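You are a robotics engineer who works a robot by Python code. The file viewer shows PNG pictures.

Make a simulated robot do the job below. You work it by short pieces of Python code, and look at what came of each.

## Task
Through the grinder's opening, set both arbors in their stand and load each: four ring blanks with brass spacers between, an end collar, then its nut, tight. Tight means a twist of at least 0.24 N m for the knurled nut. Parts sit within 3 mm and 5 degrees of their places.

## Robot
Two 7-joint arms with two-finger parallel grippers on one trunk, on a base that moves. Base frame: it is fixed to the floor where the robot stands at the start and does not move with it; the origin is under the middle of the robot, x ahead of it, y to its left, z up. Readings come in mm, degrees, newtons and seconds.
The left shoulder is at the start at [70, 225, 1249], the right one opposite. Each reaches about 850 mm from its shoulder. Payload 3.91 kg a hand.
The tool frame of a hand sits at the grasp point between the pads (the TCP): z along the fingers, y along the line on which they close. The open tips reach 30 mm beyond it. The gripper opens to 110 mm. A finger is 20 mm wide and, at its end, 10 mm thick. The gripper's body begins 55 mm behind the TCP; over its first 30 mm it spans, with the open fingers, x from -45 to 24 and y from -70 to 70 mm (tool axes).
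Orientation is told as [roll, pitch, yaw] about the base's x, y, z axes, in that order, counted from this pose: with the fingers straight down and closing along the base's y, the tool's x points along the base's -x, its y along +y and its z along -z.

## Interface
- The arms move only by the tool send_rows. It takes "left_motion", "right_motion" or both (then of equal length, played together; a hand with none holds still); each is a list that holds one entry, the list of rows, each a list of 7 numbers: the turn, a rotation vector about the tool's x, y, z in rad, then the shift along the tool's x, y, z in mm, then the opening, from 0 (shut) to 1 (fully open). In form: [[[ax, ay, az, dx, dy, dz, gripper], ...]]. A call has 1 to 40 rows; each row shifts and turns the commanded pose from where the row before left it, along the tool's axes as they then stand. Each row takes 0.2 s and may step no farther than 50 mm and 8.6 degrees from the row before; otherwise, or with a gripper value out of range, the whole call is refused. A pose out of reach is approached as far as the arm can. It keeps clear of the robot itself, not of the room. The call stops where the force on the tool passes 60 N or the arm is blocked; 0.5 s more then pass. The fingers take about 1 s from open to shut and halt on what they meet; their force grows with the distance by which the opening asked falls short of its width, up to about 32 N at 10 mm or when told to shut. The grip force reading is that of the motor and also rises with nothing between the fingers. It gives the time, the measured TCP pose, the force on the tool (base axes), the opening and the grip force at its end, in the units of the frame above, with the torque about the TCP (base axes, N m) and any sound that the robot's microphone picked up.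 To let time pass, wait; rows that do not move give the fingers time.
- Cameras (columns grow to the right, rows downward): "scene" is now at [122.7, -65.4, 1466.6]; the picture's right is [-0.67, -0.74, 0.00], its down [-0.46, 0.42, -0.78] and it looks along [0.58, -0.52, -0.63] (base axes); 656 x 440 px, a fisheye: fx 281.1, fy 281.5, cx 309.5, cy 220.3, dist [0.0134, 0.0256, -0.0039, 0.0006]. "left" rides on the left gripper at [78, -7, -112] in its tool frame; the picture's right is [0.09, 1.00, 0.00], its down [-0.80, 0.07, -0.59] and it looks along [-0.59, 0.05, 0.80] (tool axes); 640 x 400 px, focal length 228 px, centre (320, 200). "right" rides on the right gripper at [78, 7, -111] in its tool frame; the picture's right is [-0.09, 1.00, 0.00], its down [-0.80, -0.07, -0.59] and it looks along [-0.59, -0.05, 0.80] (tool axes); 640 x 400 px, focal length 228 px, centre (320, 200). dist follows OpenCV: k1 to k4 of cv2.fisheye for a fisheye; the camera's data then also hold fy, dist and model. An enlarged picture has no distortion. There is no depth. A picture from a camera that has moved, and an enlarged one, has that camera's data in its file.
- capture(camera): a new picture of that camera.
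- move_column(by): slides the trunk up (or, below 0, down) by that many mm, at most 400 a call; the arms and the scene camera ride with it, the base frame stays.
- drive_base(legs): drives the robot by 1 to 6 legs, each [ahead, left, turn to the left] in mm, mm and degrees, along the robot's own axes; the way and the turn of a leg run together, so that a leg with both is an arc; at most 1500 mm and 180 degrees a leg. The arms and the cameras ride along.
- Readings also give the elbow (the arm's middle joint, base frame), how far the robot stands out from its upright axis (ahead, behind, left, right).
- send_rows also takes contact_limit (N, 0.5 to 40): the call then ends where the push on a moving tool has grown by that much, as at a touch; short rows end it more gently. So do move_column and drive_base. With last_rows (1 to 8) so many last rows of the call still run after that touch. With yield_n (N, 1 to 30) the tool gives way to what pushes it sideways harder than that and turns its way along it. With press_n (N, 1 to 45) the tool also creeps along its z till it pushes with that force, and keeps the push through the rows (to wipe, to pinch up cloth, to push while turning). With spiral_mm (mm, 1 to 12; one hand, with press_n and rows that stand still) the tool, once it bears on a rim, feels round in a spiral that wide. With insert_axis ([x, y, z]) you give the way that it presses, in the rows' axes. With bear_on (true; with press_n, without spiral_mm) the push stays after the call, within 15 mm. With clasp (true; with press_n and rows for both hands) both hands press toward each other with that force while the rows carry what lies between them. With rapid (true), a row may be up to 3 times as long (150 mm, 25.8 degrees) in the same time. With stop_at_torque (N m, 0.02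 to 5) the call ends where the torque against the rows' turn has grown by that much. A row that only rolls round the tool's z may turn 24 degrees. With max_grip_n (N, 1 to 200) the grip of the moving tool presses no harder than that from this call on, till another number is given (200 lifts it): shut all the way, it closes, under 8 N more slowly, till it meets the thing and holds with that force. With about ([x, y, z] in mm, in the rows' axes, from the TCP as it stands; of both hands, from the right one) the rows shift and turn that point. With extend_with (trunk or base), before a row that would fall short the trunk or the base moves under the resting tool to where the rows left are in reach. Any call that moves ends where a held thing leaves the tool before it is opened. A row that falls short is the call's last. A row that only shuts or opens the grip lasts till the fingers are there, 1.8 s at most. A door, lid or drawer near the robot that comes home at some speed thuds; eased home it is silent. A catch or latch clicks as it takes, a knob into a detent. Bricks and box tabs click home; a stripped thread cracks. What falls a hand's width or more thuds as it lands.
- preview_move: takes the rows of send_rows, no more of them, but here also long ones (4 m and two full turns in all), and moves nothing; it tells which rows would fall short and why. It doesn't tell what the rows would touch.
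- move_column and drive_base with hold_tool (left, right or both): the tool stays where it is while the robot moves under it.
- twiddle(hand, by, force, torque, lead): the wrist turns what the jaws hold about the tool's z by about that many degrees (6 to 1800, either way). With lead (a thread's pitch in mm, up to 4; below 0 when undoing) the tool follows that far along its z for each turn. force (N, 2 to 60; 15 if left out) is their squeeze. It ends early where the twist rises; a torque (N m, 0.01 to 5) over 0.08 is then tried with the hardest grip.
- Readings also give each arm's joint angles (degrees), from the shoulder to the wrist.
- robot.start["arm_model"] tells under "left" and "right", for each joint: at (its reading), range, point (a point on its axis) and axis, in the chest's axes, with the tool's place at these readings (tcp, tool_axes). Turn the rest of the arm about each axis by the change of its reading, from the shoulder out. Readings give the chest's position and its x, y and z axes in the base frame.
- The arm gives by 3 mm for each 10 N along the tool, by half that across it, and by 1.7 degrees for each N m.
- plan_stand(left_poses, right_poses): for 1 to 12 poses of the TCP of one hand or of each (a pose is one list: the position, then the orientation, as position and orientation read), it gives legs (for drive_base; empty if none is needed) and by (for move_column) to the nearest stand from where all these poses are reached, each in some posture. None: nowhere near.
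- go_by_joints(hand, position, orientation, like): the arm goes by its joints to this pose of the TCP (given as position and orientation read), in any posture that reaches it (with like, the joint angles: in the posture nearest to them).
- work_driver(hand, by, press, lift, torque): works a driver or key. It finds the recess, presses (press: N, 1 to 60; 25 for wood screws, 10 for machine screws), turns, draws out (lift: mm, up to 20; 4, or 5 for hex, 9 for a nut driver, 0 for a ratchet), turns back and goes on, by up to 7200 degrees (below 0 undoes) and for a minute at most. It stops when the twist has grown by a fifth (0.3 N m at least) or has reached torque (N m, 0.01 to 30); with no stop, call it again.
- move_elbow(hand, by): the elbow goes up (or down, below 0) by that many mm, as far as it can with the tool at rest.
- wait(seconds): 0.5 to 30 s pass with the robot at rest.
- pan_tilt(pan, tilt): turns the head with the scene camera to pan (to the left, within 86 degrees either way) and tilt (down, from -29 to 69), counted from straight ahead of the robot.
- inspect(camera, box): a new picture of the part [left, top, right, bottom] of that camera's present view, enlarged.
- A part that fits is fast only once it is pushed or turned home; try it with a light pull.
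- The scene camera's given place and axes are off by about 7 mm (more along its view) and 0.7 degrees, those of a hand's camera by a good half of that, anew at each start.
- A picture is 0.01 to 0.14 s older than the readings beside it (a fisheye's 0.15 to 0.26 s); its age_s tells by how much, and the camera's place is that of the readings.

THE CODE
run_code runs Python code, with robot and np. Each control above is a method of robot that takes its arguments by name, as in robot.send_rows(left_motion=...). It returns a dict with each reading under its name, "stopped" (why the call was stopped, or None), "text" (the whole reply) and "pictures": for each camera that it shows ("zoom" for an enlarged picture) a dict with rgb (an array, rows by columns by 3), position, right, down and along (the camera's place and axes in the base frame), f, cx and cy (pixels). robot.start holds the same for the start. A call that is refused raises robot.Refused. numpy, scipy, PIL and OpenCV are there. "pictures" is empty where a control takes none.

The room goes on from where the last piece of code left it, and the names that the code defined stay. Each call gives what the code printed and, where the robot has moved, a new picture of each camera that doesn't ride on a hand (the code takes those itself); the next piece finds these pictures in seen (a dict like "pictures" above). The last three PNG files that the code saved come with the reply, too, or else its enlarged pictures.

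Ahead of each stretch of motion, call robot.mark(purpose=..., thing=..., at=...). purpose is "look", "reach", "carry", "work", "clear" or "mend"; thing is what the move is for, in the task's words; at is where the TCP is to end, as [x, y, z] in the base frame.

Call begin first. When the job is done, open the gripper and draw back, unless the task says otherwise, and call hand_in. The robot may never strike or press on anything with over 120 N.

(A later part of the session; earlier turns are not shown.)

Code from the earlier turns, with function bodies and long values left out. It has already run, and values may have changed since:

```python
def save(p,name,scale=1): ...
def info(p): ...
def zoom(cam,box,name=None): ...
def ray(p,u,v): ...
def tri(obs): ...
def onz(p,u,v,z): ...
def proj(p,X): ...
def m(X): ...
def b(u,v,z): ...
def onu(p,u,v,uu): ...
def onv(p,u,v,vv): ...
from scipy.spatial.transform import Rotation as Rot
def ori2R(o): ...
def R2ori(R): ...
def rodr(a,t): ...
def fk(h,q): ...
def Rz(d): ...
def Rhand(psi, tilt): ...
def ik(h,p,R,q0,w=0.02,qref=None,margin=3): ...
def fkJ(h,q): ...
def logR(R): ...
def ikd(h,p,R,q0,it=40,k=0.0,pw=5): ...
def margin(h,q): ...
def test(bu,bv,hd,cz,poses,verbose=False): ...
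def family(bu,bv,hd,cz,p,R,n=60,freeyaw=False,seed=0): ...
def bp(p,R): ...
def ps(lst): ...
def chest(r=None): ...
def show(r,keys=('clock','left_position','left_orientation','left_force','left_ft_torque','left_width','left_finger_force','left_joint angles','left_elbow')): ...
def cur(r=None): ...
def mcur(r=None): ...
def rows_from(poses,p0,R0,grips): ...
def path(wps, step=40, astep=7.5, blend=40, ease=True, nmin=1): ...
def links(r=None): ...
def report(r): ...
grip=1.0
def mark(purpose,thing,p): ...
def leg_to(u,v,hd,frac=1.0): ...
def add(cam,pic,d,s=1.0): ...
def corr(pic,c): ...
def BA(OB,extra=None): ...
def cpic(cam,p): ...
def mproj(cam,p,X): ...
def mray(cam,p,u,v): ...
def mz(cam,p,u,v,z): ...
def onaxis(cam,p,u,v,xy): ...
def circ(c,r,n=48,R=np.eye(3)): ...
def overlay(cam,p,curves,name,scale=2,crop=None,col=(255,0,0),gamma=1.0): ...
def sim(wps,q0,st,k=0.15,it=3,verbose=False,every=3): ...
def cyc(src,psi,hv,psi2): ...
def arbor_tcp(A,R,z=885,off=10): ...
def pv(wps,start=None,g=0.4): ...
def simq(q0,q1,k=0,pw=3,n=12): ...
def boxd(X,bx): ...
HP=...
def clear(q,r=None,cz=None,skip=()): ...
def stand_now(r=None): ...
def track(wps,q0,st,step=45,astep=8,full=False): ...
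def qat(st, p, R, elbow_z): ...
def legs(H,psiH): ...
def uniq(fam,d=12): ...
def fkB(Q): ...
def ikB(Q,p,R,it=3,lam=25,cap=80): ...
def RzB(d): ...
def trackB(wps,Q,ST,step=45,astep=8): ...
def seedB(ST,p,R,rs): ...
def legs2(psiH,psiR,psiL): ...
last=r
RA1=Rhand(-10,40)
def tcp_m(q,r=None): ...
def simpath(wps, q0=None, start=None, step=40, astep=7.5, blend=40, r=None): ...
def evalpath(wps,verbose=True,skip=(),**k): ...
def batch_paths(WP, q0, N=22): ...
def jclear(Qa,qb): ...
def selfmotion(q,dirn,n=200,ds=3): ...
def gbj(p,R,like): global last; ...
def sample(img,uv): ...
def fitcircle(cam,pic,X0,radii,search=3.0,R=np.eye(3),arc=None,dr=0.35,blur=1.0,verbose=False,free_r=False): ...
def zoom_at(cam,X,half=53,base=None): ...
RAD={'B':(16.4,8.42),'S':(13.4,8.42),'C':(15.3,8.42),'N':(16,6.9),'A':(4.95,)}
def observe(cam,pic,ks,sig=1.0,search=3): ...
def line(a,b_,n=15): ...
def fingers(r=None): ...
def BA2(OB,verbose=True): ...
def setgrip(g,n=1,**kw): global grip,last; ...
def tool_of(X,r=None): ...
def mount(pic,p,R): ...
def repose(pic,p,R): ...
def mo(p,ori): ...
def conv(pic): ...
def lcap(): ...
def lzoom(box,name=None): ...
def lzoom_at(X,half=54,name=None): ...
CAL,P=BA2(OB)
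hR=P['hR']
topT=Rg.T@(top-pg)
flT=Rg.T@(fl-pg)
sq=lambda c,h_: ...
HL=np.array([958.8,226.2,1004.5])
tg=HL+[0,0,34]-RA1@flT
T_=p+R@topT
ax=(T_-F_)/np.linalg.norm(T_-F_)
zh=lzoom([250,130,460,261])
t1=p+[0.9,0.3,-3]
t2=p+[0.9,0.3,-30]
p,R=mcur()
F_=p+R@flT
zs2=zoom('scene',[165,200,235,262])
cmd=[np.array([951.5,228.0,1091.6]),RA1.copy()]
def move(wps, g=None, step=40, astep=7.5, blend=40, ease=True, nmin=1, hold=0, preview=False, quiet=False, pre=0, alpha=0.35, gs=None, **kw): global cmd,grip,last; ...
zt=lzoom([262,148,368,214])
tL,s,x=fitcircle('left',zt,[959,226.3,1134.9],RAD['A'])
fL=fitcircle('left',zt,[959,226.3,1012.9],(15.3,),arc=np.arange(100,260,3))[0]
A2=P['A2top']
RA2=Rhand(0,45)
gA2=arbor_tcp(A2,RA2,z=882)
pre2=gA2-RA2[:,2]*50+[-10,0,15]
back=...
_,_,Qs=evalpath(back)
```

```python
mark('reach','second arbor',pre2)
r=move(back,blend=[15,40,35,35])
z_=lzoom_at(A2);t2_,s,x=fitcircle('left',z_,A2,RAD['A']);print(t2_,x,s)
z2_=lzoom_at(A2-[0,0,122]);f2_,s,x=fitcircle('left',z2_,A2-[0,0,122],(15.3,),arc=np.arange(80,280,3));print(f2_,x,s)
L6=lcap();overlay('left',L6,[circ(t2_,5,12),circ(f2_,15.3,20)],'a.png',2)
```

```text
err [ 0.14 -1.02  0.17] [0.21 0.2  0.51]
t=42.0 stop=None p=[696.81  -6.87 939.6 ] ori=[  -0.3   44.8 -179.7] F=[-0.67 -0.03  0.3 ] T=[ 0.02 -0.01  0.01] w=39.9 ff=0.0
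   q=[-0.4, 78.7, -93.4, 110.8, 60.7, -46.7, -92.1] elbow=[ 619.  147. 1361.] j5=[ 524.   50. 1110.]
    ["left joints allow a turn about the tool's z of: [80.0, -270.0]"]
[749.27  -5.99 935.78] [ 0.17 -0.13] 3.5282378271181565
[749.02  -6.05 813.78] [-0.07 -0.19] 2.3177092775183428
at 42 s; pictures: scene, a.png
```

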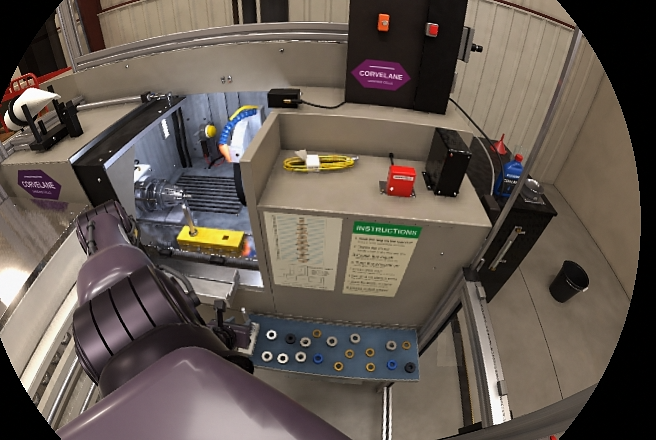

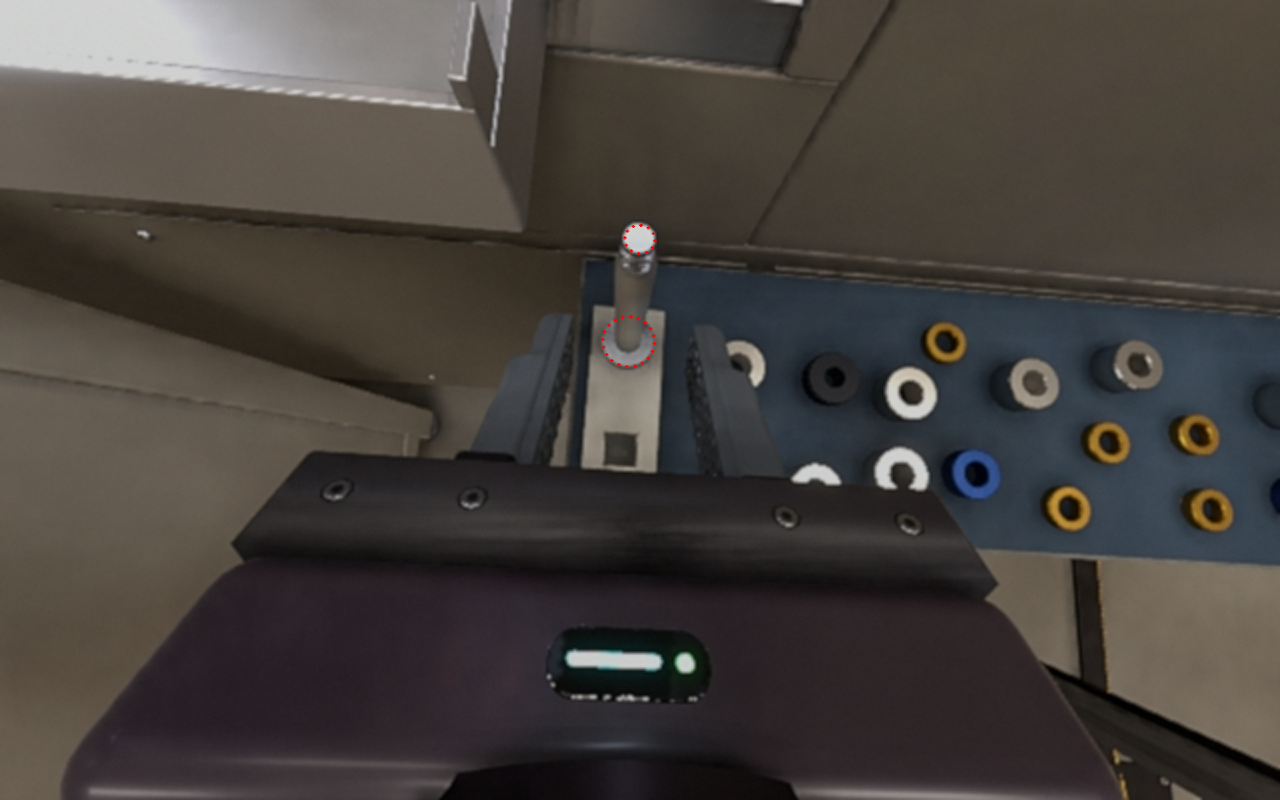

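```python
A2=np.array([749.15,-6.0,935.8]);gA2=arbor_tcp(A2,RA2,z=882)
mark('reach','second arbor',gA2)
r=move([(gA2,RA2)],step=25,g=0.33)
assert r['stopped'] is None
r=setgrip(0.0)
pg,Rg=mcur();zg=lzoom([262,148,368,214])
top=fitcircle('left',zg,A2,RAD['A'])[0]
fl=fitcircle('left',zg,A2-[0,0,122],(15.3,),arc=np.arange(140,220,3),verbose=True)[0]
topT=Rg.T@(top-pg);flT=Rg.T@(fl-pg);print(top,fl,topT,flT)
overlay('left',zg,[circ(top,5,16),circ(fl,15.3,30)],'a.png',1.5)
endR=np.array([hR[0]-7-25,hR[1],1140])
wA=[(gA2+[0,0,36],RA2),((688,0,950),RA2),((680,80,1040),Rhand(-10,45)),((686,120,1135),Rhand(-10,45)),((790,110,1142),Rhand(-5,45)),(endR,RA2)]
_,_,Qs=evalpath(wA,blend=[8,25,40,30,40]);print([clear(q)[0] for q in Qs])
```

```text
err [ 0.2  -0.58 -0.57] [ 0.  -0.  -0.1]
t=43.5 stop=None p=[742.28  -6.58 888.5 ] ori=[ -0.   45.  179.9] F=[ 0.81  0.8  -0.4 ] T=[ 0.01 -0.    0.02] w=36.1 ff=0.0
   q=[2.8, 73.8, -89.4, 97.7, 46.2, -43.4, -81.0] elbow=[ 620.  137. 1337.] j5=[ 575.   48. 1069.]
    ["left joints allow a turn about the tool's z of: [100.0, -330.0]"]
t=44.5 stop=None p=[742.09  -6.23 888.9 ] ori=[   0.    44.9 -179.9] F=[ 0.13  0.19 -0.1 ] T=[-0.03 -0.01 -0.02] w=15.1 ff=32.1
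   q=[2.7, 73.9, -89.4, 97.8, 46.2, -43.3, -81.0] elbow=[ 620.  137. 1338.] j5=[ 574.   49. 1070.]
    ["left joints allow a turn about the tool's z of: [100.0, -330.0]"]
[ 5.23 -6.34] 0.93
[749.25  -5.8  935.8 ] [754.38 -12.34 813.8 ] [ 38.18  -0.42 -28.16] [-44.31   6.13  61.86]
15 rows; margin 12 j 5 err 0.0 clear (17, 'tray', 'hand') end [-13. 126. -62. 106.  17. -16. -40.] elbow [ 635.   90. 1595.]
[17, 24, 20, 23, 23, 37, 61, 91, 103, 108, 95, 77, 74, 72, 71]
at 45 s; pictures: scene, a.png
```

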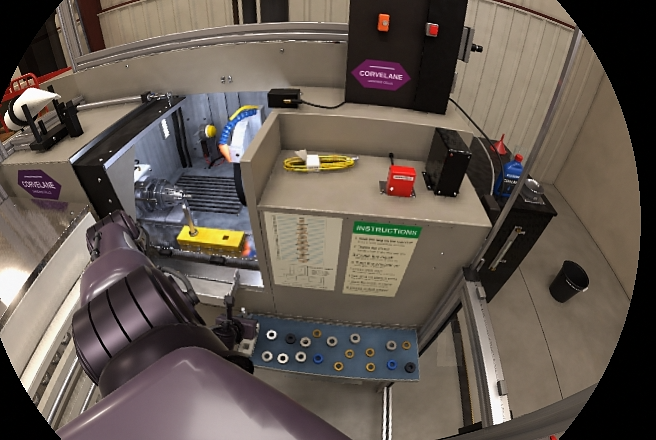

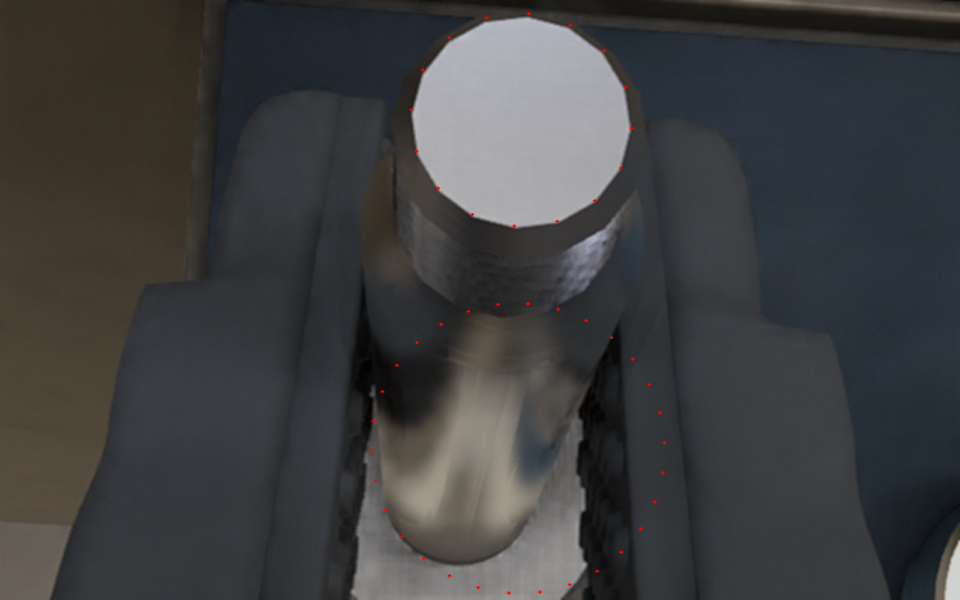

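```python
zg_=lzoom([262,180,368,246])
fl=fitcircle('left',zg_,A2-[0,0,122],(15.3,),arc=np.arange(140,220,3),verbose=True,search=1.5)[0];flT=Rg.T@(fl-pg);print(fl,flT)
assert np.linalg.norm(fl[:2]-A2[:2])<1.2
mark('carry','second arbor',endR)
r=move([(gA2+[0,0,34],RA2)],step=14)
assert r['stopped'] is None and abs(r['left_force'][2])<6
r=move(wA[1:],blend=[25,40,30,40])
zh=lzoom([200,130,410,261]);p,R=mcur();T_=p+R@topT;F_=p+R@flT;print(T_,F_)
overlay('left',zh,[circ(T_,5,16),circ(F_,15.5,30),sq(hR,10),circ(tL,5,16),circ(fL,15.5,30)]+[line(P[a],P[c_],30) for a,c_ in(('st_bl','st_br'),('st_br','st_fr'),('st_fr','st_fl'))],'b.png',2)
```

```text
[ 0.11 -0.51] 2.27
[749.26  -6.51 813.8 ] [-47.93   0.29  58.26]
   err [-0.5   0.06 -0.17] [ 0.   0.1 -0. ]
t=45.6 stop=None p=[741.58  -5.94 922.9 ] ori=[  0.   44.9 180. ] F=[-0.76 -0.08 -3.  ] T=[-0.    0.01  0.02] w=15.1 ff=32.9
   q=[2.6, 79.7, -89.1, 105.4, 47.2, -44.7, -82.8] elbow=[ 625.  144. 1366.] j5=[ 574.   49. 1101.]
    ["left joints allow a turn about the tool's z of: [90.0, -260.0]"]
   err [1.91 0.97 0.8 ] [-0.21 -0.2   0.09]
t=48.9 stop=None p=[ 929.58  107.36 1140.8 ] ori=[   0.3   45.2 -179.7] F=[ 0.02 -0.45 -2.6 ] T=[0.02 0.03 0.01] w=15.1 ff=31.9
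   q=[-12.2, 125.8, -62.8, 105.9, 18.3, -16.1, -39.8] elbow=[ 634.   93. 1594.] j5=[ 753.  125. 1336.]
    ["left joints allow a turn about the tool's z of: [160.0, -240.0]"]
[ 936.5   107.96 1187.74] [ 937.15  106.8  1065.74]
at 49 s; pictures: scene, b.png
```

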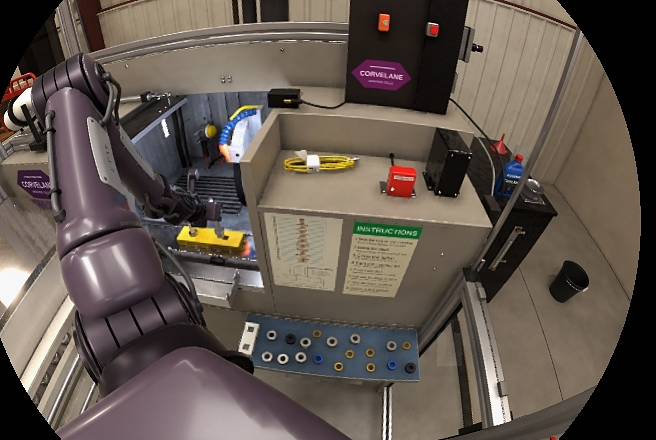

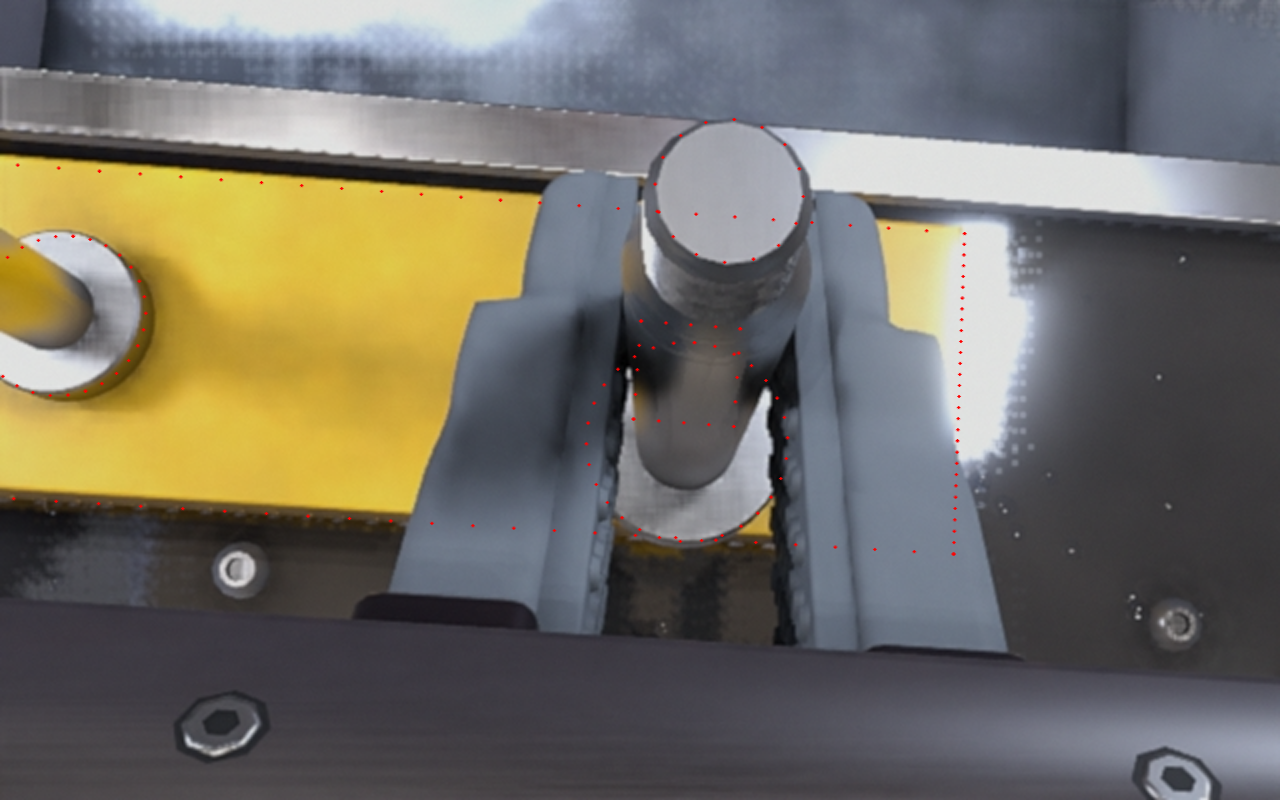

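```python
HR=np.array([960.6,106.0,1004.5])
tg=HR+[0,0,35]-RA2@flT;print(tg)
mark('carry','second arbor',tg)
r=move([(tg+[-3,0,12],RA2),(tg,RA2)],step=18,blend=12,hold=1)
p,R=mcur();T_=p+R@topT;F_=p+R@flT;ax=(T_-F_)/np.linalg.norm(T_-F_);print(T_,F_,ax)
zs2=zoom('scene',[185,205,255,267])
overlay('scene',zs2,[circ(F_,15.5,30),sq(F_-ax*29,8.7),sq(HR,10.3)],'a.png',4,crop=(240,180,500,420))
zh=lzoom([170,130,380,261])
fl2=fitcircle('left',zh,fL,(15.3,),verbose=True,arc=np.r_[120:360:4])[0];print(fl2)
overlay('left',zh,[circ(T_,5,16),circ(F_,15.5,30),sq(HR,10),circ(fL,15.5,30)]+[line(P[a],P[c_],30) for a,c_ in(('st_bl','st_br'),('st_br','st_fr'),('st_fr','st_fl'))],'b.png',2)
```

```text
[ 953.3   106.29 1114.59]
   err [ 0.3  -1.06  1.61] [-0.21 -0.2   0.09]
t=50.7 stop=None p=[ 953.59  105.23 1116.2 ] ori=[   0.3   45.2 -179.7] F=[ 0.29 -0.52 -1.5 ] T=[-0.02 -0.01  0.02] w=15.1 ff=31.7
   q=[-15.7, 119.8, -56.8, 99.1, 15.2, -15.1, -40.2] elbow=[ 647.  101. 1564.] j5=[ 778.  122. 1310.]
    ["left joints allow a turn about the tool's z of: [160.0, -240.0]"]
[ 960.51  105.84 1163.14] [ 961.16  104.68 1041.14] [-0.01  0.01  1.  ]
[-1.04 -0.18] 2.01
[ 959.01  225.33 1012.9 ]
at 51 s; pictures: scene, a.png, b.png
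```

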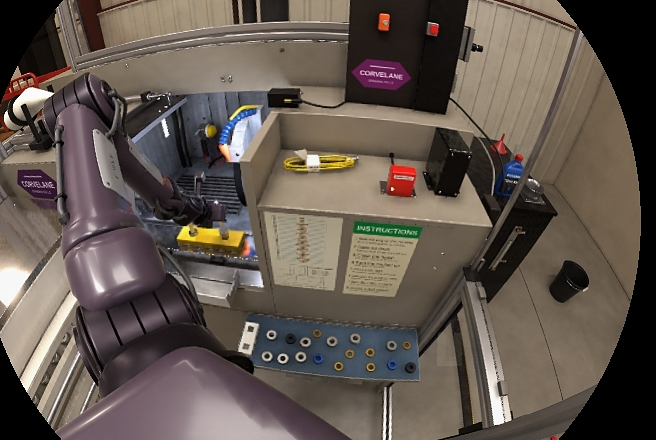

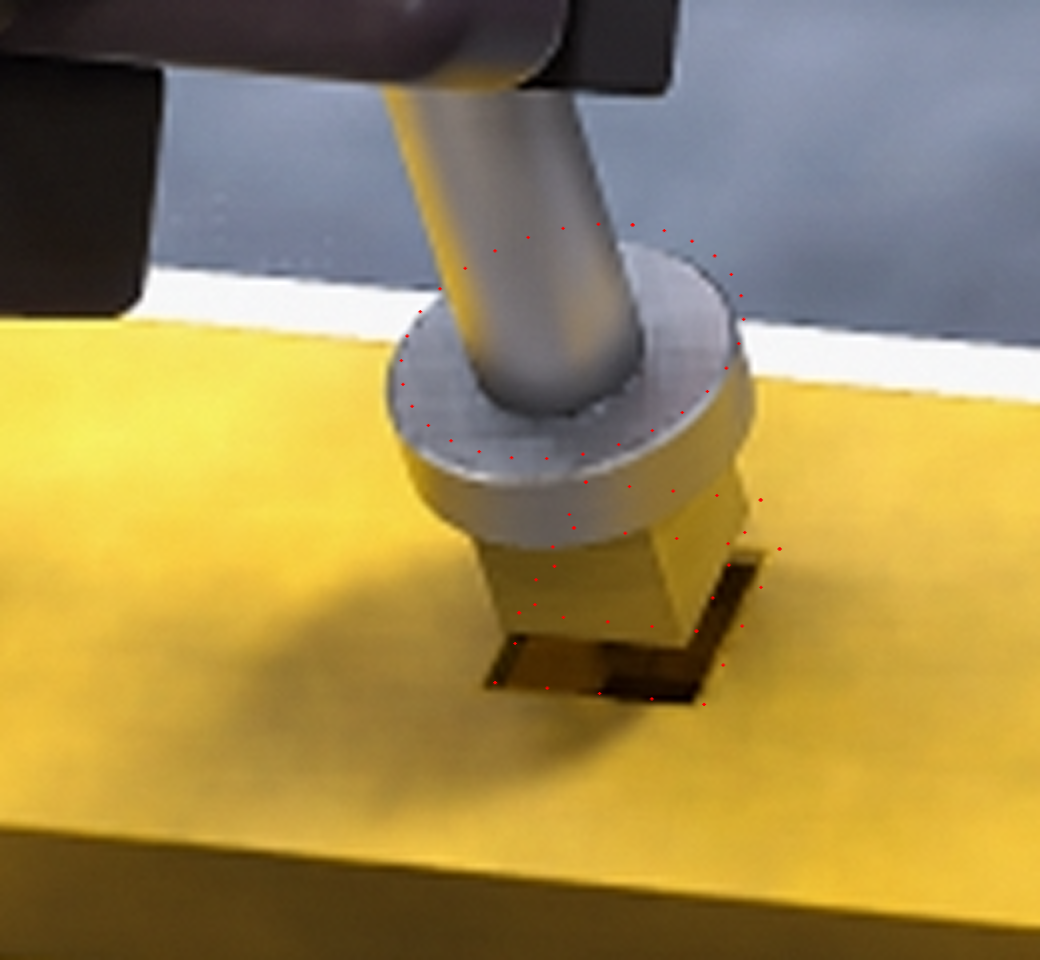

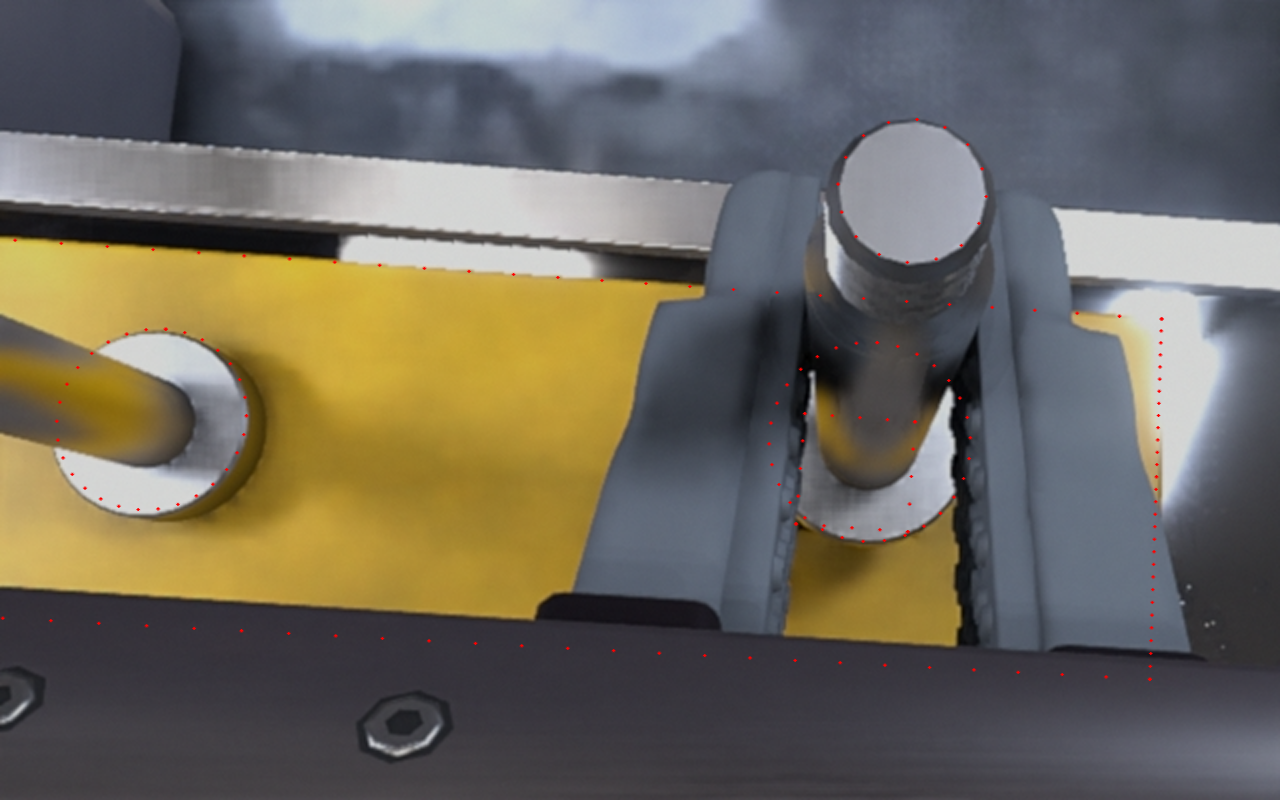

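```python
p,R=cmd;t1=p+[-1.1,1.2,-3];t2=p+[-1.1,1.2,-31]
mark('carry','second arbor',t2)
r=move([(t1,R),(t2,R)],step=4,blend=0,ease=False,contact_limit=8)
p,R=mcur();F_=p+R@flT;print(F_)
zs2=zoom('scene',[175,205,245,267])
overlay('scene',zs2,[circ(F_,15.5,30)],'a.png',2)
```

```text
t=53.1 stop=stopped in row 8 (left hand): the force on the tool changed by as much as was asked; the commanded pose now lies on the row's line, as far along as the tool got p=[ 953.64  106.18 1090.4 ] ori=[ -0.1  45.2 179.9] F=[ 0.46 -0.2  -0.4 ] T=[-0.09 -0.06 -0.01] w=15.1 ff=32.2
   q=[-17.2, 115.0, -55.0, 96.4, 14.9, -16.3, -43.0] elbow=[ 650.  111. 1541.] j5=[ 776.  124. 1286.]
    ["left joints allow a turn about the tool's z of: [160.0, -230.0]", "stopped in row 8 (left hand): the force on the tool changed by as much as was asked; the commanded pose now lies on the row's line, as far along as the tool got"]
[ 961.2   105.97 1015.34]
at 53 s; pictures: scene, a.png
```

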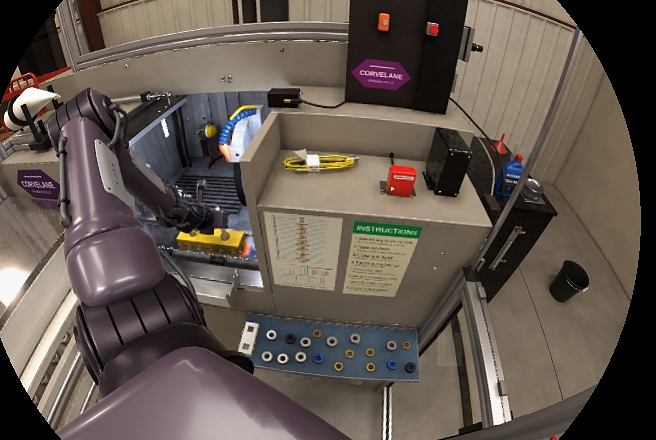

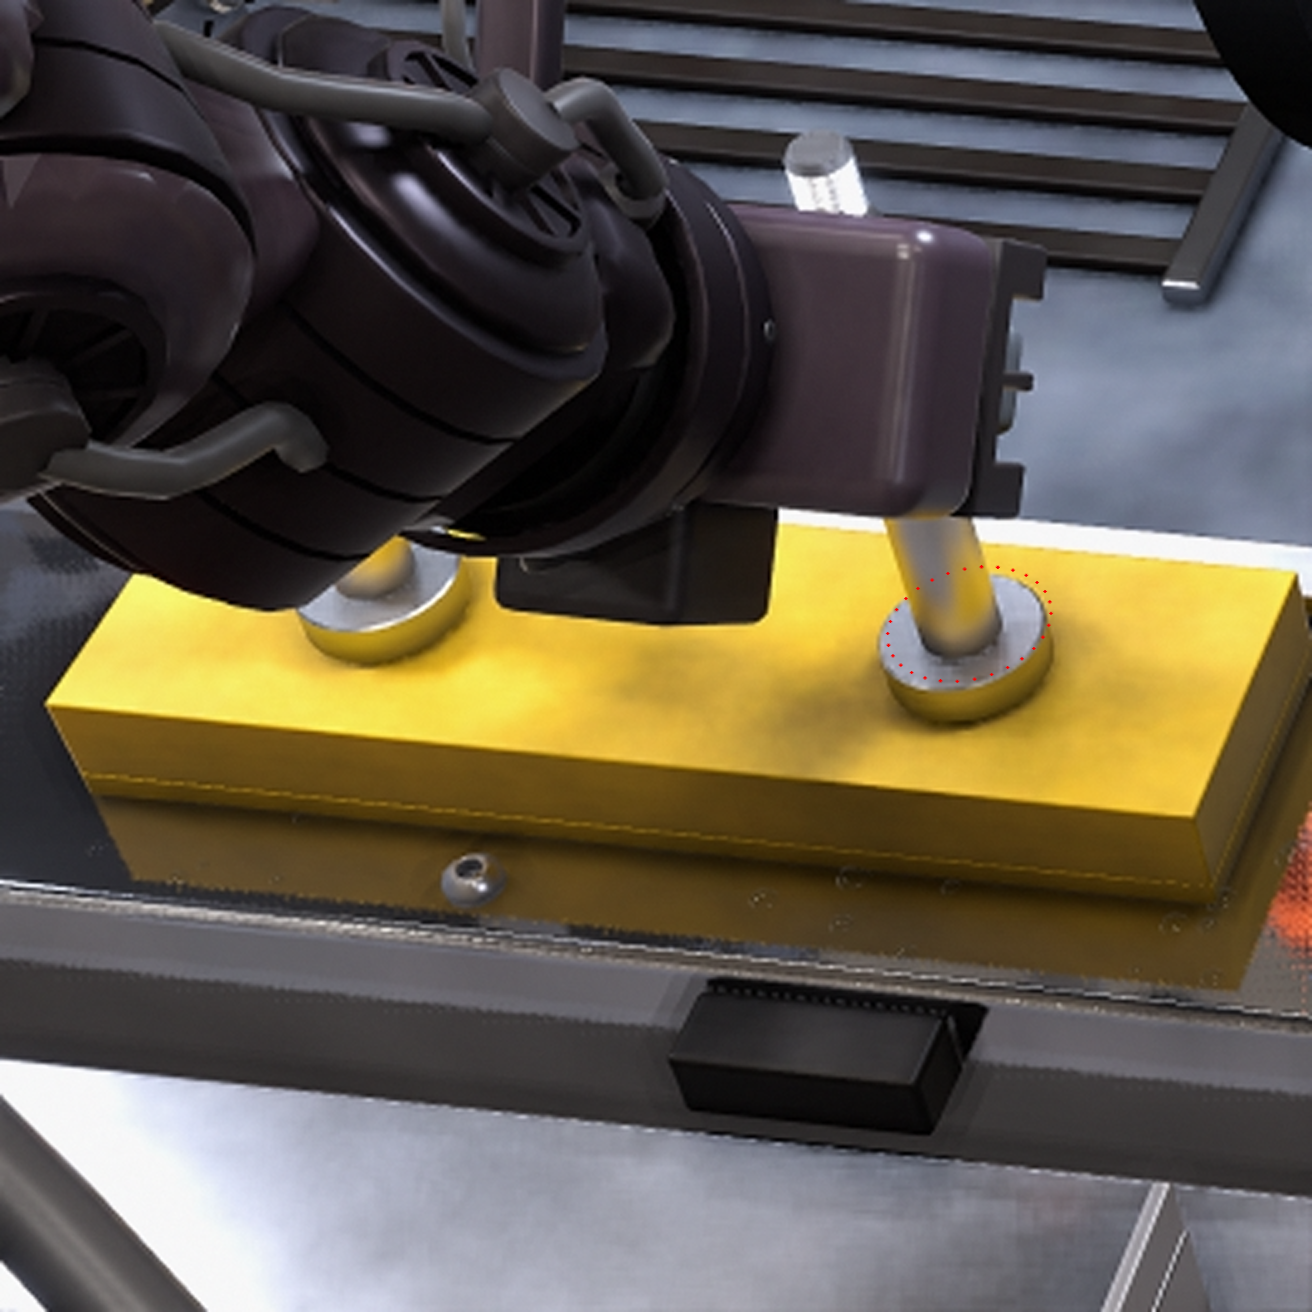

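```python
mark('clear','second arbor',cmd[0])
r=setgrip(0.385)
zt=lzoom([262,148,368,214]);zt2=lzoom([262,180,368,246])
tR,s,x=fitcircle('left',zt,[960.5,106,1136],RAD['A'],free_r=True);print(x);fR=fitcircle('left',zt2,[960.5,106,1014],(15.3,),arc=np.arange(100,260,3))[0];print(tR,fR)
OD={'B':34,'S':28,'C':32,'N':34};HT={'B':16,'S':6,'C':10.4,'N':15.6}
ZS=P['B1'][2]-16;print('shelf',ZS,{g:P[g+'1'][2]-ZS for g in 'BSCN'})
def finger_pts(w):
    o=[]
    for z in np.arange(30,-21,-2.5):
        th=10 if z>6 else 17
        for x in np.linspace(-10,10,9):
            for y in(0,th/2,th):
                o+=[[x,w/2+y,z],[x,-w/2-y,z]]
    return np.array(o)
CORNER=np.array([-10,0,30.])
def pick_tcp(k,psi,tilt=35,h=1.0,back=1.0):
    R=Rhand(psi,tilt);d=Rz(psi)[:,0]
    return np.array([P[k][0],P[k][1],ZS+h])-d*back-R@CORNER,R
def pick_clear(k,psi,others,tilt=35):
    p,R=pick_tcp(k,psi,tilt);X=p+finger_pts(OD[k[0]]+8)@R.T;best=(99,'')
    for o in others:
        if o==k:continue
        dr=np.linalg.norm(X[:,:2]-P[o][:2],axis=1)-OD[o[0]]/2;dz=X[:,2]-P[o][2]
        d=np.where(dz>0,np.hypot(np.maximum(dr,0),dz),dr).min()
        if d<best[0]:best=(d,o)
    d=boxd(X,([660,-30,700],[775,16,806])).min()
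    if d<best[0]:best=(d,'blk')
    Hh=p+HP[:,:3]@R.T;wall=(820-Hh[:,0]-HP[:,3]).min()
    return round(best[0]),best[1],round(wall)
left_=[k for k in P if k[0] in 'BSCN' and k[1:].isdigit()]
order=['B1','S2','B2','S3','B3','S1','B4','C1','N1','B5','S4','B6','S5','B7','S6','B8','C2','N2']
rem=list(left_)
for k in order:
    print(k,np.round(P[k][:2]),[(psi,)+pick_clear(k,psi,rem) for psi in(-45,-35,-25,-15,0)]);rem.remove(k)
```

```text
t=53.9 stop=None p=[ 951.96  106.72 1087.7 ] ori=[  0.   45.1 179.9] F=[-0.38  0.47 -0.3 ] T=[-0.04  0.03 -0.01] w=42.5 ff=0.2
   q=[-17.2, 114.8, -55.0, 96.4, 15.0, -16.3, -43.1] elbow=[ 650.  112. 1540.] j5=[ 776.  125. 1284.]
    ["left joints allow a turn about the tool's z of: [160.0, -230.0]"]
[-0.83  0.17 -0.1 ]
[ 959.67  106.17 1136.  ] [ 959.69  106.19 1014.  ]
shelf 781.9129914131048 {'B': np.float64(16.0), 'S': np.float64(5.944090984412242), 'C': np.float64(10.415554272784789), 'N': np.float64(14.984403115497344)}
B1 [667. -78.] [(-45, 4, 'B2', 119), (-35, 0, 'B2', 122), (-25, -1, 'B2', 125), (-15, 0, 'B2', 129), (0, 2, 'B2', 131)]
S2 [ 669. -302.] [(-45, 18, 'C1', 117), (-35, 18, 'C1', 119), (-25, 20, 'C1', 123), (-15, 23, 'C1', 126), (0, 17, 'S3', 129)]
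B2 [ 668. -129.] [(-45, 16, 'B3', 118), (-35, 11, 'B3', 120), (-25, 7, 'B3', 124), (-15, 4, 'B3', 127), (0, 6, 'B3', 130)]
S3 [ 714. -333.] [(-45, 14, 'B7', 71), (-35, 18, 'B7', 74), (-25, 21, 'S4', 78), (-15, 21, 'S4', 81), (0, 20, 'B6', 83)]
B3 [ 682. -183.] [(-45, 10, 'C1', 104), (-35, 6, 'C1', 106), (-25, 4, 'C1', 110), (-15, 4, 'C1', 113), (0, 6, 'C1', 115)]
S1 [ 774. -222.] [(-45, 10, 'B6', 12), (-35, 12, 'B6', 14), (-25, 11, 'B6', 18), (-15, 7, 'B6', 21), (0, 6, 'B6', 23)]
B4 [743. -77.] [(-45, 7, 'blk', 43), (-35, 6, 'blk', 46), (-25, 5, 'blk', 49), (-15, 6, 'blk', 53), (0, 9, 'blk', 55)]
C1 [ 686. -236.] [(-45, 18, 'B5', 99), (-35, 19, 'B5', 102), (-25, 17, 'B5', 106), (-15, 16, 'B5', 109), (0, 20, 'B5', 111)]
N1 [ 741. -140.] [(-45, 1, 'B5', 45), (-35, -1, 'B5', 47), (-25, 0, 'B5', 51), (-15, 2, 'B5', 54), (0, 2, 'B5', 57)]
B5 [ 735. -190.] [(-45, 39, 'B6', 51), (-35, 36, 'B6', 54), (-25, 33, 'B6', 57), (-15, 33, 'B6', 61), (0, 34, 'B6', 63)]
S4 [ 724. -399.] [(-45, 13, 'S5', 61), (-35, 17, 'S5', 64), (-25, 19, 'B7', 68), (-15, 18, 'B7', 71), (0, 19, 'B7', 73)]
B6 [ 748. -273.] [(-45, 34, 'B7', 38), (-35, 29, 'B7', 40), (-25, 26, 'B7', 44), (-15, 25, 'B7', 47), (0, 26, 'B7', 50)]
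S5 [ 674. -402.] [(-45, 27, 'C2', 111), (-35, 23, 'C2', 114), (-25, 21, 'C2', 118), (-15, 21, 'C2', 121), (0, 24, 'C2', 123)]
B7 [ 767. -347.] [(-45, 71, 'B8', 19), (-35, 70, 'B8', 22), (-25, 71, 'B8', 26), (-15, 69, 'B8', 29), (0, 66, 'B8', 31)]
S6 [ 757. -521.] [(-45, 12, 'B8', 28), (-35, 7, 'B8', 31), (-25, 6, 'B8', 35), (-15, 5, 'B8', 38), (0, 6, 'B8', 40)]
B8 [ 750. -468.] [(-45, 18, 'C2', 36), (-35, 23, 'C2', 39), (-25, 28, 'C2', 42), (-15, 31, 'C2', 46), (0, 36, 'C2', 48)]
C2 [ 686. -470.] [(-45, 10, 'N2', 100), (-35, 9, 'N2', 103), (-25, 10, 'N2', 106), (-15, 12, 'N2', 110), (0, 9, 'N2', 112)]
N2 [ 676. -529.] [(-45, 99, '', 109), (-35, 99, '', 112), (-25, 99, '', 116), (-15, 99, '', 119), (0, 99, '', 121)]
at 54 s; pictures: scene, 137_zoom.png, 138_zoom.png
```

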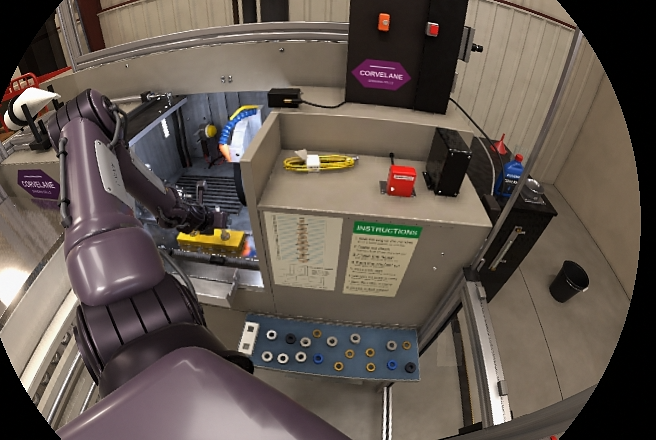

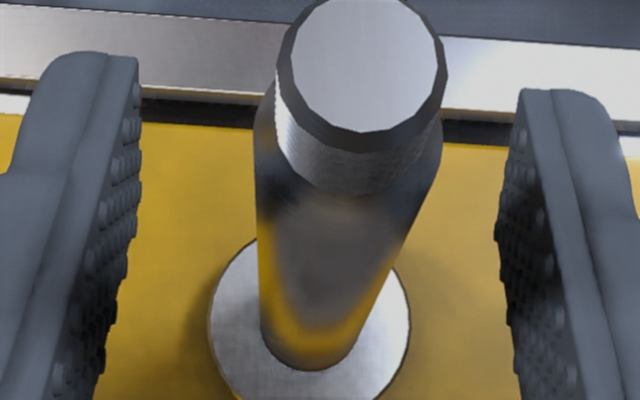

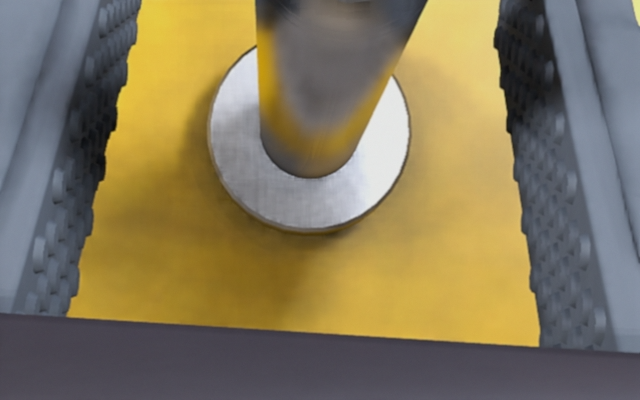

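```python
AX={'L':np.array([959.6,225.8]),'R':np.array([960.0,106.0])};ZF=1013.3;ZTOP=ZF+122
PSI={'L':-10,'R':-15}
plan=[('B6','L',-15),('S2','L',-20),('B4','L',-5),('S3','L',-20),('B7','L',-15),('S1','L',-20),('B3','L',-45),('C1','L',-20),
      ('B5','R',-45),('S4','R',-25),('B2','R',-50),('S5','R',-25),('B1','R',-20),('S6','R',-42),('B8','R',-25),('C2','R',-20)]
rem=list(left_)
for k,a,psi in plan:
    print(k,psi,pick_clear(k,psi,rem),[(q,pick_clear(k,q,rem)[0]) for q in(-55,-45,-30,-15,0,10)]);rem.remove(k)
def over_arbor(a,zbot,h=2.0):
    R=Rhand(PSI[a],35);return np.array([*AX[a],zbot+h])-Rz(PSI[a])[:,0]*1.0-R@CORNER,R
def hub(k,psi):
    pv=P[k][1];pm=(psi-20)/2
    w=[((690,85,1065),Rhand(-20,35)),((690,-10,960),Rhand(pm,35))]
    return w
def out_path(k,psi,a,p):
    R=Rhand(PSI[a],35);d=Rz(PSI[a])[:,0];t,Rp=pick_tcp(k,psi,h=24)
    w=[(p-d*55+[0,0,5],R),((790,(AX[a][1]+105)/2+10,max(p[2],1085)),R)]+hub(k,psi)+[(t+[-8,25,35],Rp),(t,Rp)]
    return w,[15,45,30,60,30]
def in_path(k,psi,a,p):
    Rp=Rhand(psi,35);t,R=over_arbor(a,ZTOP+9)
    w=[(p+[0,0,45],Rp)]+hub(k,psi)[::-1]+[((800,(AX[a][1]+105)/2+10,1125),R),(t+[-45,0,10],R),(t,R)]
    return w,[20,60,30,50,25]
def stack_z(i): return ZF+sum([16,6,16,6,16,6,16,10.4][:i%8])
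q=np.array(last['left_joint angles']);s_=tuple(cmd);a0='R'
for i,(k,a,psi) in enumerate(plan):
    w,bl=out_path(k,psi,a0,s_[0]);print(k,'out',end=' ');_,_,Qs=evalpath(w+[pick_tcp(k,psi)],q0=q,start=s_,blend=bl+[0],skip=('shelf','stand'));q=Qs[-1];s_=pick_tcp(k,psi)
    w,bl=in_path(k,psi,a,s_[0]);e=over_arbor(a,stack_z(i));print(k,'in ',end=' ');_,_,Qs=evalpath(w+[e],q0=q,start=s_,blend=bl+[0],skip=('shelf','stand'));q=Qs[-1];s_=e;a0=a
```

```text
B6 -15 (12, 'S1', 47) [(-55, 15), (-45, 13), (-30, 13), (-15, 12), (0, 11), (10, 13)]
S2 -20 (21, 'C1', 125) [(-55, 21), (-45, 18), (-30, 19), (-15, 23), (0, 17), (10, 14)]
B4 -5 (8, 'blk', 54) [(-55, 10), (-45, 7), (-30, 5), (-15, 6), (0, 9), (10, 9)]
S3 -20 (21, 'S4', 80) [(-55, 10), (-45, 14), (-30, 20), (-15, 21), (0, 20), (10, 17)]
B7 -15 (19, 'S4', 29) [(-55, 20), (-45, 21), (-30, 21), (-15, 19), (0, 22), (10, 27)]
S1 -20 (16, 'B5', 20) [(-55, 17), (-45, 20), (-30, 19), (-15, 15), (0, 9), (10, 6)]
B3 -45 (10, 'C1', 104) [(-55, 5), (-45, 10), (-30, 4), (-15, 4), (0, 5), (10, 6)]
C1 -20 (16, 'B5', 108) [(-55, 14), (-45, 18), (-30, 17), (-15, 16), (0, 20), (10, 24)]
B5 -45 (4, 'N1', 51) [(-55, 8), (-45, 4), (-30, 0), (-15, 2), (0, 2), (10, 0)]
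S4 -25 (21, 'S5', 68) [(-55, 11), (-45, 13), (-30, 19), (-15, 24), (0, 25), (10, 28)]
B2 -50 (9, 'B1', 112) [(-55, 11), (-45, 7), (-30, 2), (-15, 0), (0, 2), (10, 2)]
S5 -25 (21, 'C2', 118) [(-55, 31), (-45, 27), (-30, 22), (-15, 21), (0, 24), (10, 24)]
B1 -20 (7, 'blk', 128) [(-55, 11), (-45, 8), (-30, 7), (-15, 7), (0, 11), (10, 13)]
S6 -42 (11, 'B8', 29) [(-55, 16), (-45, 12), (-30, 6), (-15, 5), (0, 6), (10, 9)]
B8 -25 (28, 'C2', 42) [(-55, 14), (-45, 18), (-30, 25), (-15, 31), (0, 36), (10, 34)]
C2 -20 (12, 'N2', 109) [(-55, 13), (-45, 10), (-30, 10), (-15, 12), (0, 9), (10, 7)]
B6 out 21 rows; margin 19 j 4 err 0.0 clear (13, 'tray', 'hand') end [   9.   40.  -67.   80.   17.  -46. -100.] elbow [ 590.   27. 1200.]
B6 in  25 rows; margin 17 j 2 err 0.0 clear (13, 'tray', 'hand') end [-32. 103. -54.  67.  25.  12. -45.] elbow [ 655.  128. 1478.]
S2 out 21 rows; margin 20 j 4 err 0.0 clear (13, 'tray', 'hand') end [  -1.   31.  -63.   83.   32.  -46. -121.] elbow [ 535.   24. 1173.]
S2 in  25 rows; margin 16 j 2 err 0.0 clear (13, 'tray', 'hand') end [-47. 110. -52.  67.  36.   8. -34.] elbow [ 677.  101. 1488.]
B4 out 17 rows; margin 19 j 5 err 0.0 clear (13, 'tray', 'hand') end [-19.  54. -47.  87.  22. -35. -96.] elbow [ 548.  130. 1256.]
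B4 in  20 rows; margin 8 j 1 err 0.0 clear (12, 'tray', 'hand') end [-58. 114. -51.  66.  43.   3. -26.] elbow [ 694.   79. 1484.]
S3 out 22 rows; margin 9 j 1 err 0.0 clear (13, 'tray', 'hand') end [  -2.   23.  -49.   77.   26.  -42. -130.] elbow [ 514.   -6. 1157.]
S3 in  25 rows; margin -3 j 1 err 0.0 clear (13, 'tray', 'hand') end [-69. 121. -56.  66.  53.  -5. -15.] elbow [ 714.   47. 1477.]
B7 out 22 rows; margin -62 j 1 err 0.5 clear (13, 'tray', 'hand') end [-128.  152.   62.   70.  -14.  -48.  -38.] elbow [ 688. -113. 1262.]
B7 in  25 rows; margin -60 j 1 err 8.9 clear (12, 'tray', 'hand') end [-73. 123. -58.  66.  56.  -8. -12.] elbow [ 720.   36. 1472.]
S1 out 20 rows; margin -54 j 1 err 0.0 clear (13, 'tray', 'hand') end [-120.  140.   38.   82.    6.  -44.  -41.] elbow [ 714.  -60. 1304.]
S1 in  22 rows; margin -51 j 1 err 0.0 clear (13, 'tray', 'hand') end [-72. 125. -62.  67.  59.  -9. -10.] elbow [ 722.   28. 1478.]
B3 out 19 rows; margin -58 j 1 err 0.0 clear (10, 'tray', 'hand') end [-124.  138.   23.   88.   38.  -39.  -74.] elbow [ 706.  -40. 1294.]
B3 in  21 rows; margin -55 j 1 err 0.0 clear (10, 'tray', 'hand') end [-70. 125. -63.  68.  59.  -9. -11.] elbow [ 722.   27. 1483.]
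C1 out 20 rows; margin -64 j 1 err 0.0 clear (13, 'tray', 'hand') end [-130.  140.   46.   89.   14.  -56.  -53.] elbow [ 694.  -47. 1273.]
C1 in  22 rows; margin -62 j 1 err 0.0 clear (13, 'tray', 'hand') end [-63. 125. -65.  70.  57.  -5. -13.] elbow [ 716.   32. 1503.]
B5 out 19 rows; margin -8 j 1 err 0.0 clear (10, 'tray', 'hand') end [ -20.   44.  -30.   86.    1.  -16. -135.] elbow [ 520.  112. 1225.]
B5 in  22 rows; margin -62 j 1 err 0.0 clear (10, 'tray', 'hand') end [-128.   78.   80.   85.   -9.    3.  -76.] elbow [ 598.  173. 1460.]
S4 out 22 rows; margin -69 j 1 err 0.0 clear (12, 'tray', 'hand') end [-135.  155.   70.   70.   -6.  -49.  -58.] elbow [ 668. -113. 1237.]
S4 in  26 rows; margin -72 j 1 err 0.0 clear (12, 'tray', 'hand') end [-138.   76.   90.   87.   -9.    4.  -74.] elbow [ 598.  172. 1476.]
B2 out 16 rows; margin -80 j 1 err 0.0 clear (10, 'tray', 'hand') end [-146.  121.   51.   88.   39.  -22.  -99.] elbow [ 663.   64. 1293.]
B2 in  20 rows; margin -84 j 1 err 0.0 clear (10, 'tray', 'hand') end [-150.   75.   99.   88.   -6.    4.  -71.] elbow [ 604.  166. 1489.]
S5 out 22 rows; margin -89 j 1 err 0.0 clear (12, 'tray', 'hand') end [-149.  154.   84.   73.    9.  -55.  -82.] elbow [ 628.  -82. 1199.]
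S5 in  26 rows; margin -96 j 1 err 0.0 clear (12, 'tray', 'hand') end [-162.   72.  108.   90.   -4.    5.  -67.] elbow [ 608.  158. 1510.]
B1 out 16 rows; margin -99 j 1 err 0.0 clear (13, 'tray', 'hand') end [-164.  119.   70.   90.   42.  -37.  -87.] elbow [ 629.   93. 1280.]
B1 in  19 rows; margin -106 j 1 err 0.0 clear (13, 'tray', 'hand') end [-172.   70.  114.   90.    0.    5.  -63.] elbow [ 617.  147. 1524.]
S6 out 25 rows; margin -108 j 1 err 0.0 clear (10, 'tray', 'hand') end [-143.  171.   99.   42.   -4.  -31. -100.] elbow [ 608. -173. 1201.]
S6 in  28 rows; margin -116 j 1 err 0.0 clear (10, 'tray', 'hand') end [-182.   65.  119.   92.    6.    6.  -58.] elbow [ 626.  130. 1547.]
B8 out 24 rows; margin -115 j 1 err 0.0 clear (12, 'tray', 'hand') end [-150.  165.  103.   53.    3.  -45.  -95.] elbow [ 602. -133. 1186.]
B8 in  26 rows; margin -124 j 1 err 0.0 clear (12, 'tray', 'hand') end [-190.   62.  122.   92.   10.    6.  -54.] elbow [ 636.  114. 1559.]
C2 out 24 rows; margin -122 j 1 err 0.0 clear (13, 'tray', 'hand') end [-157.  169.  105.   57.   17.  -53. -103.] elbow [ 565. -131. 1166.]
C2 in  26 rows; margin -131 j 1 err 0.0 clear (13, 'tray', 'hand') end [-197.   57.  123.   93.   16.    6.  -48.] elbow [ 646.   91. 1578.]
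at 54 s; pictures: none, as the robot has not moved
```

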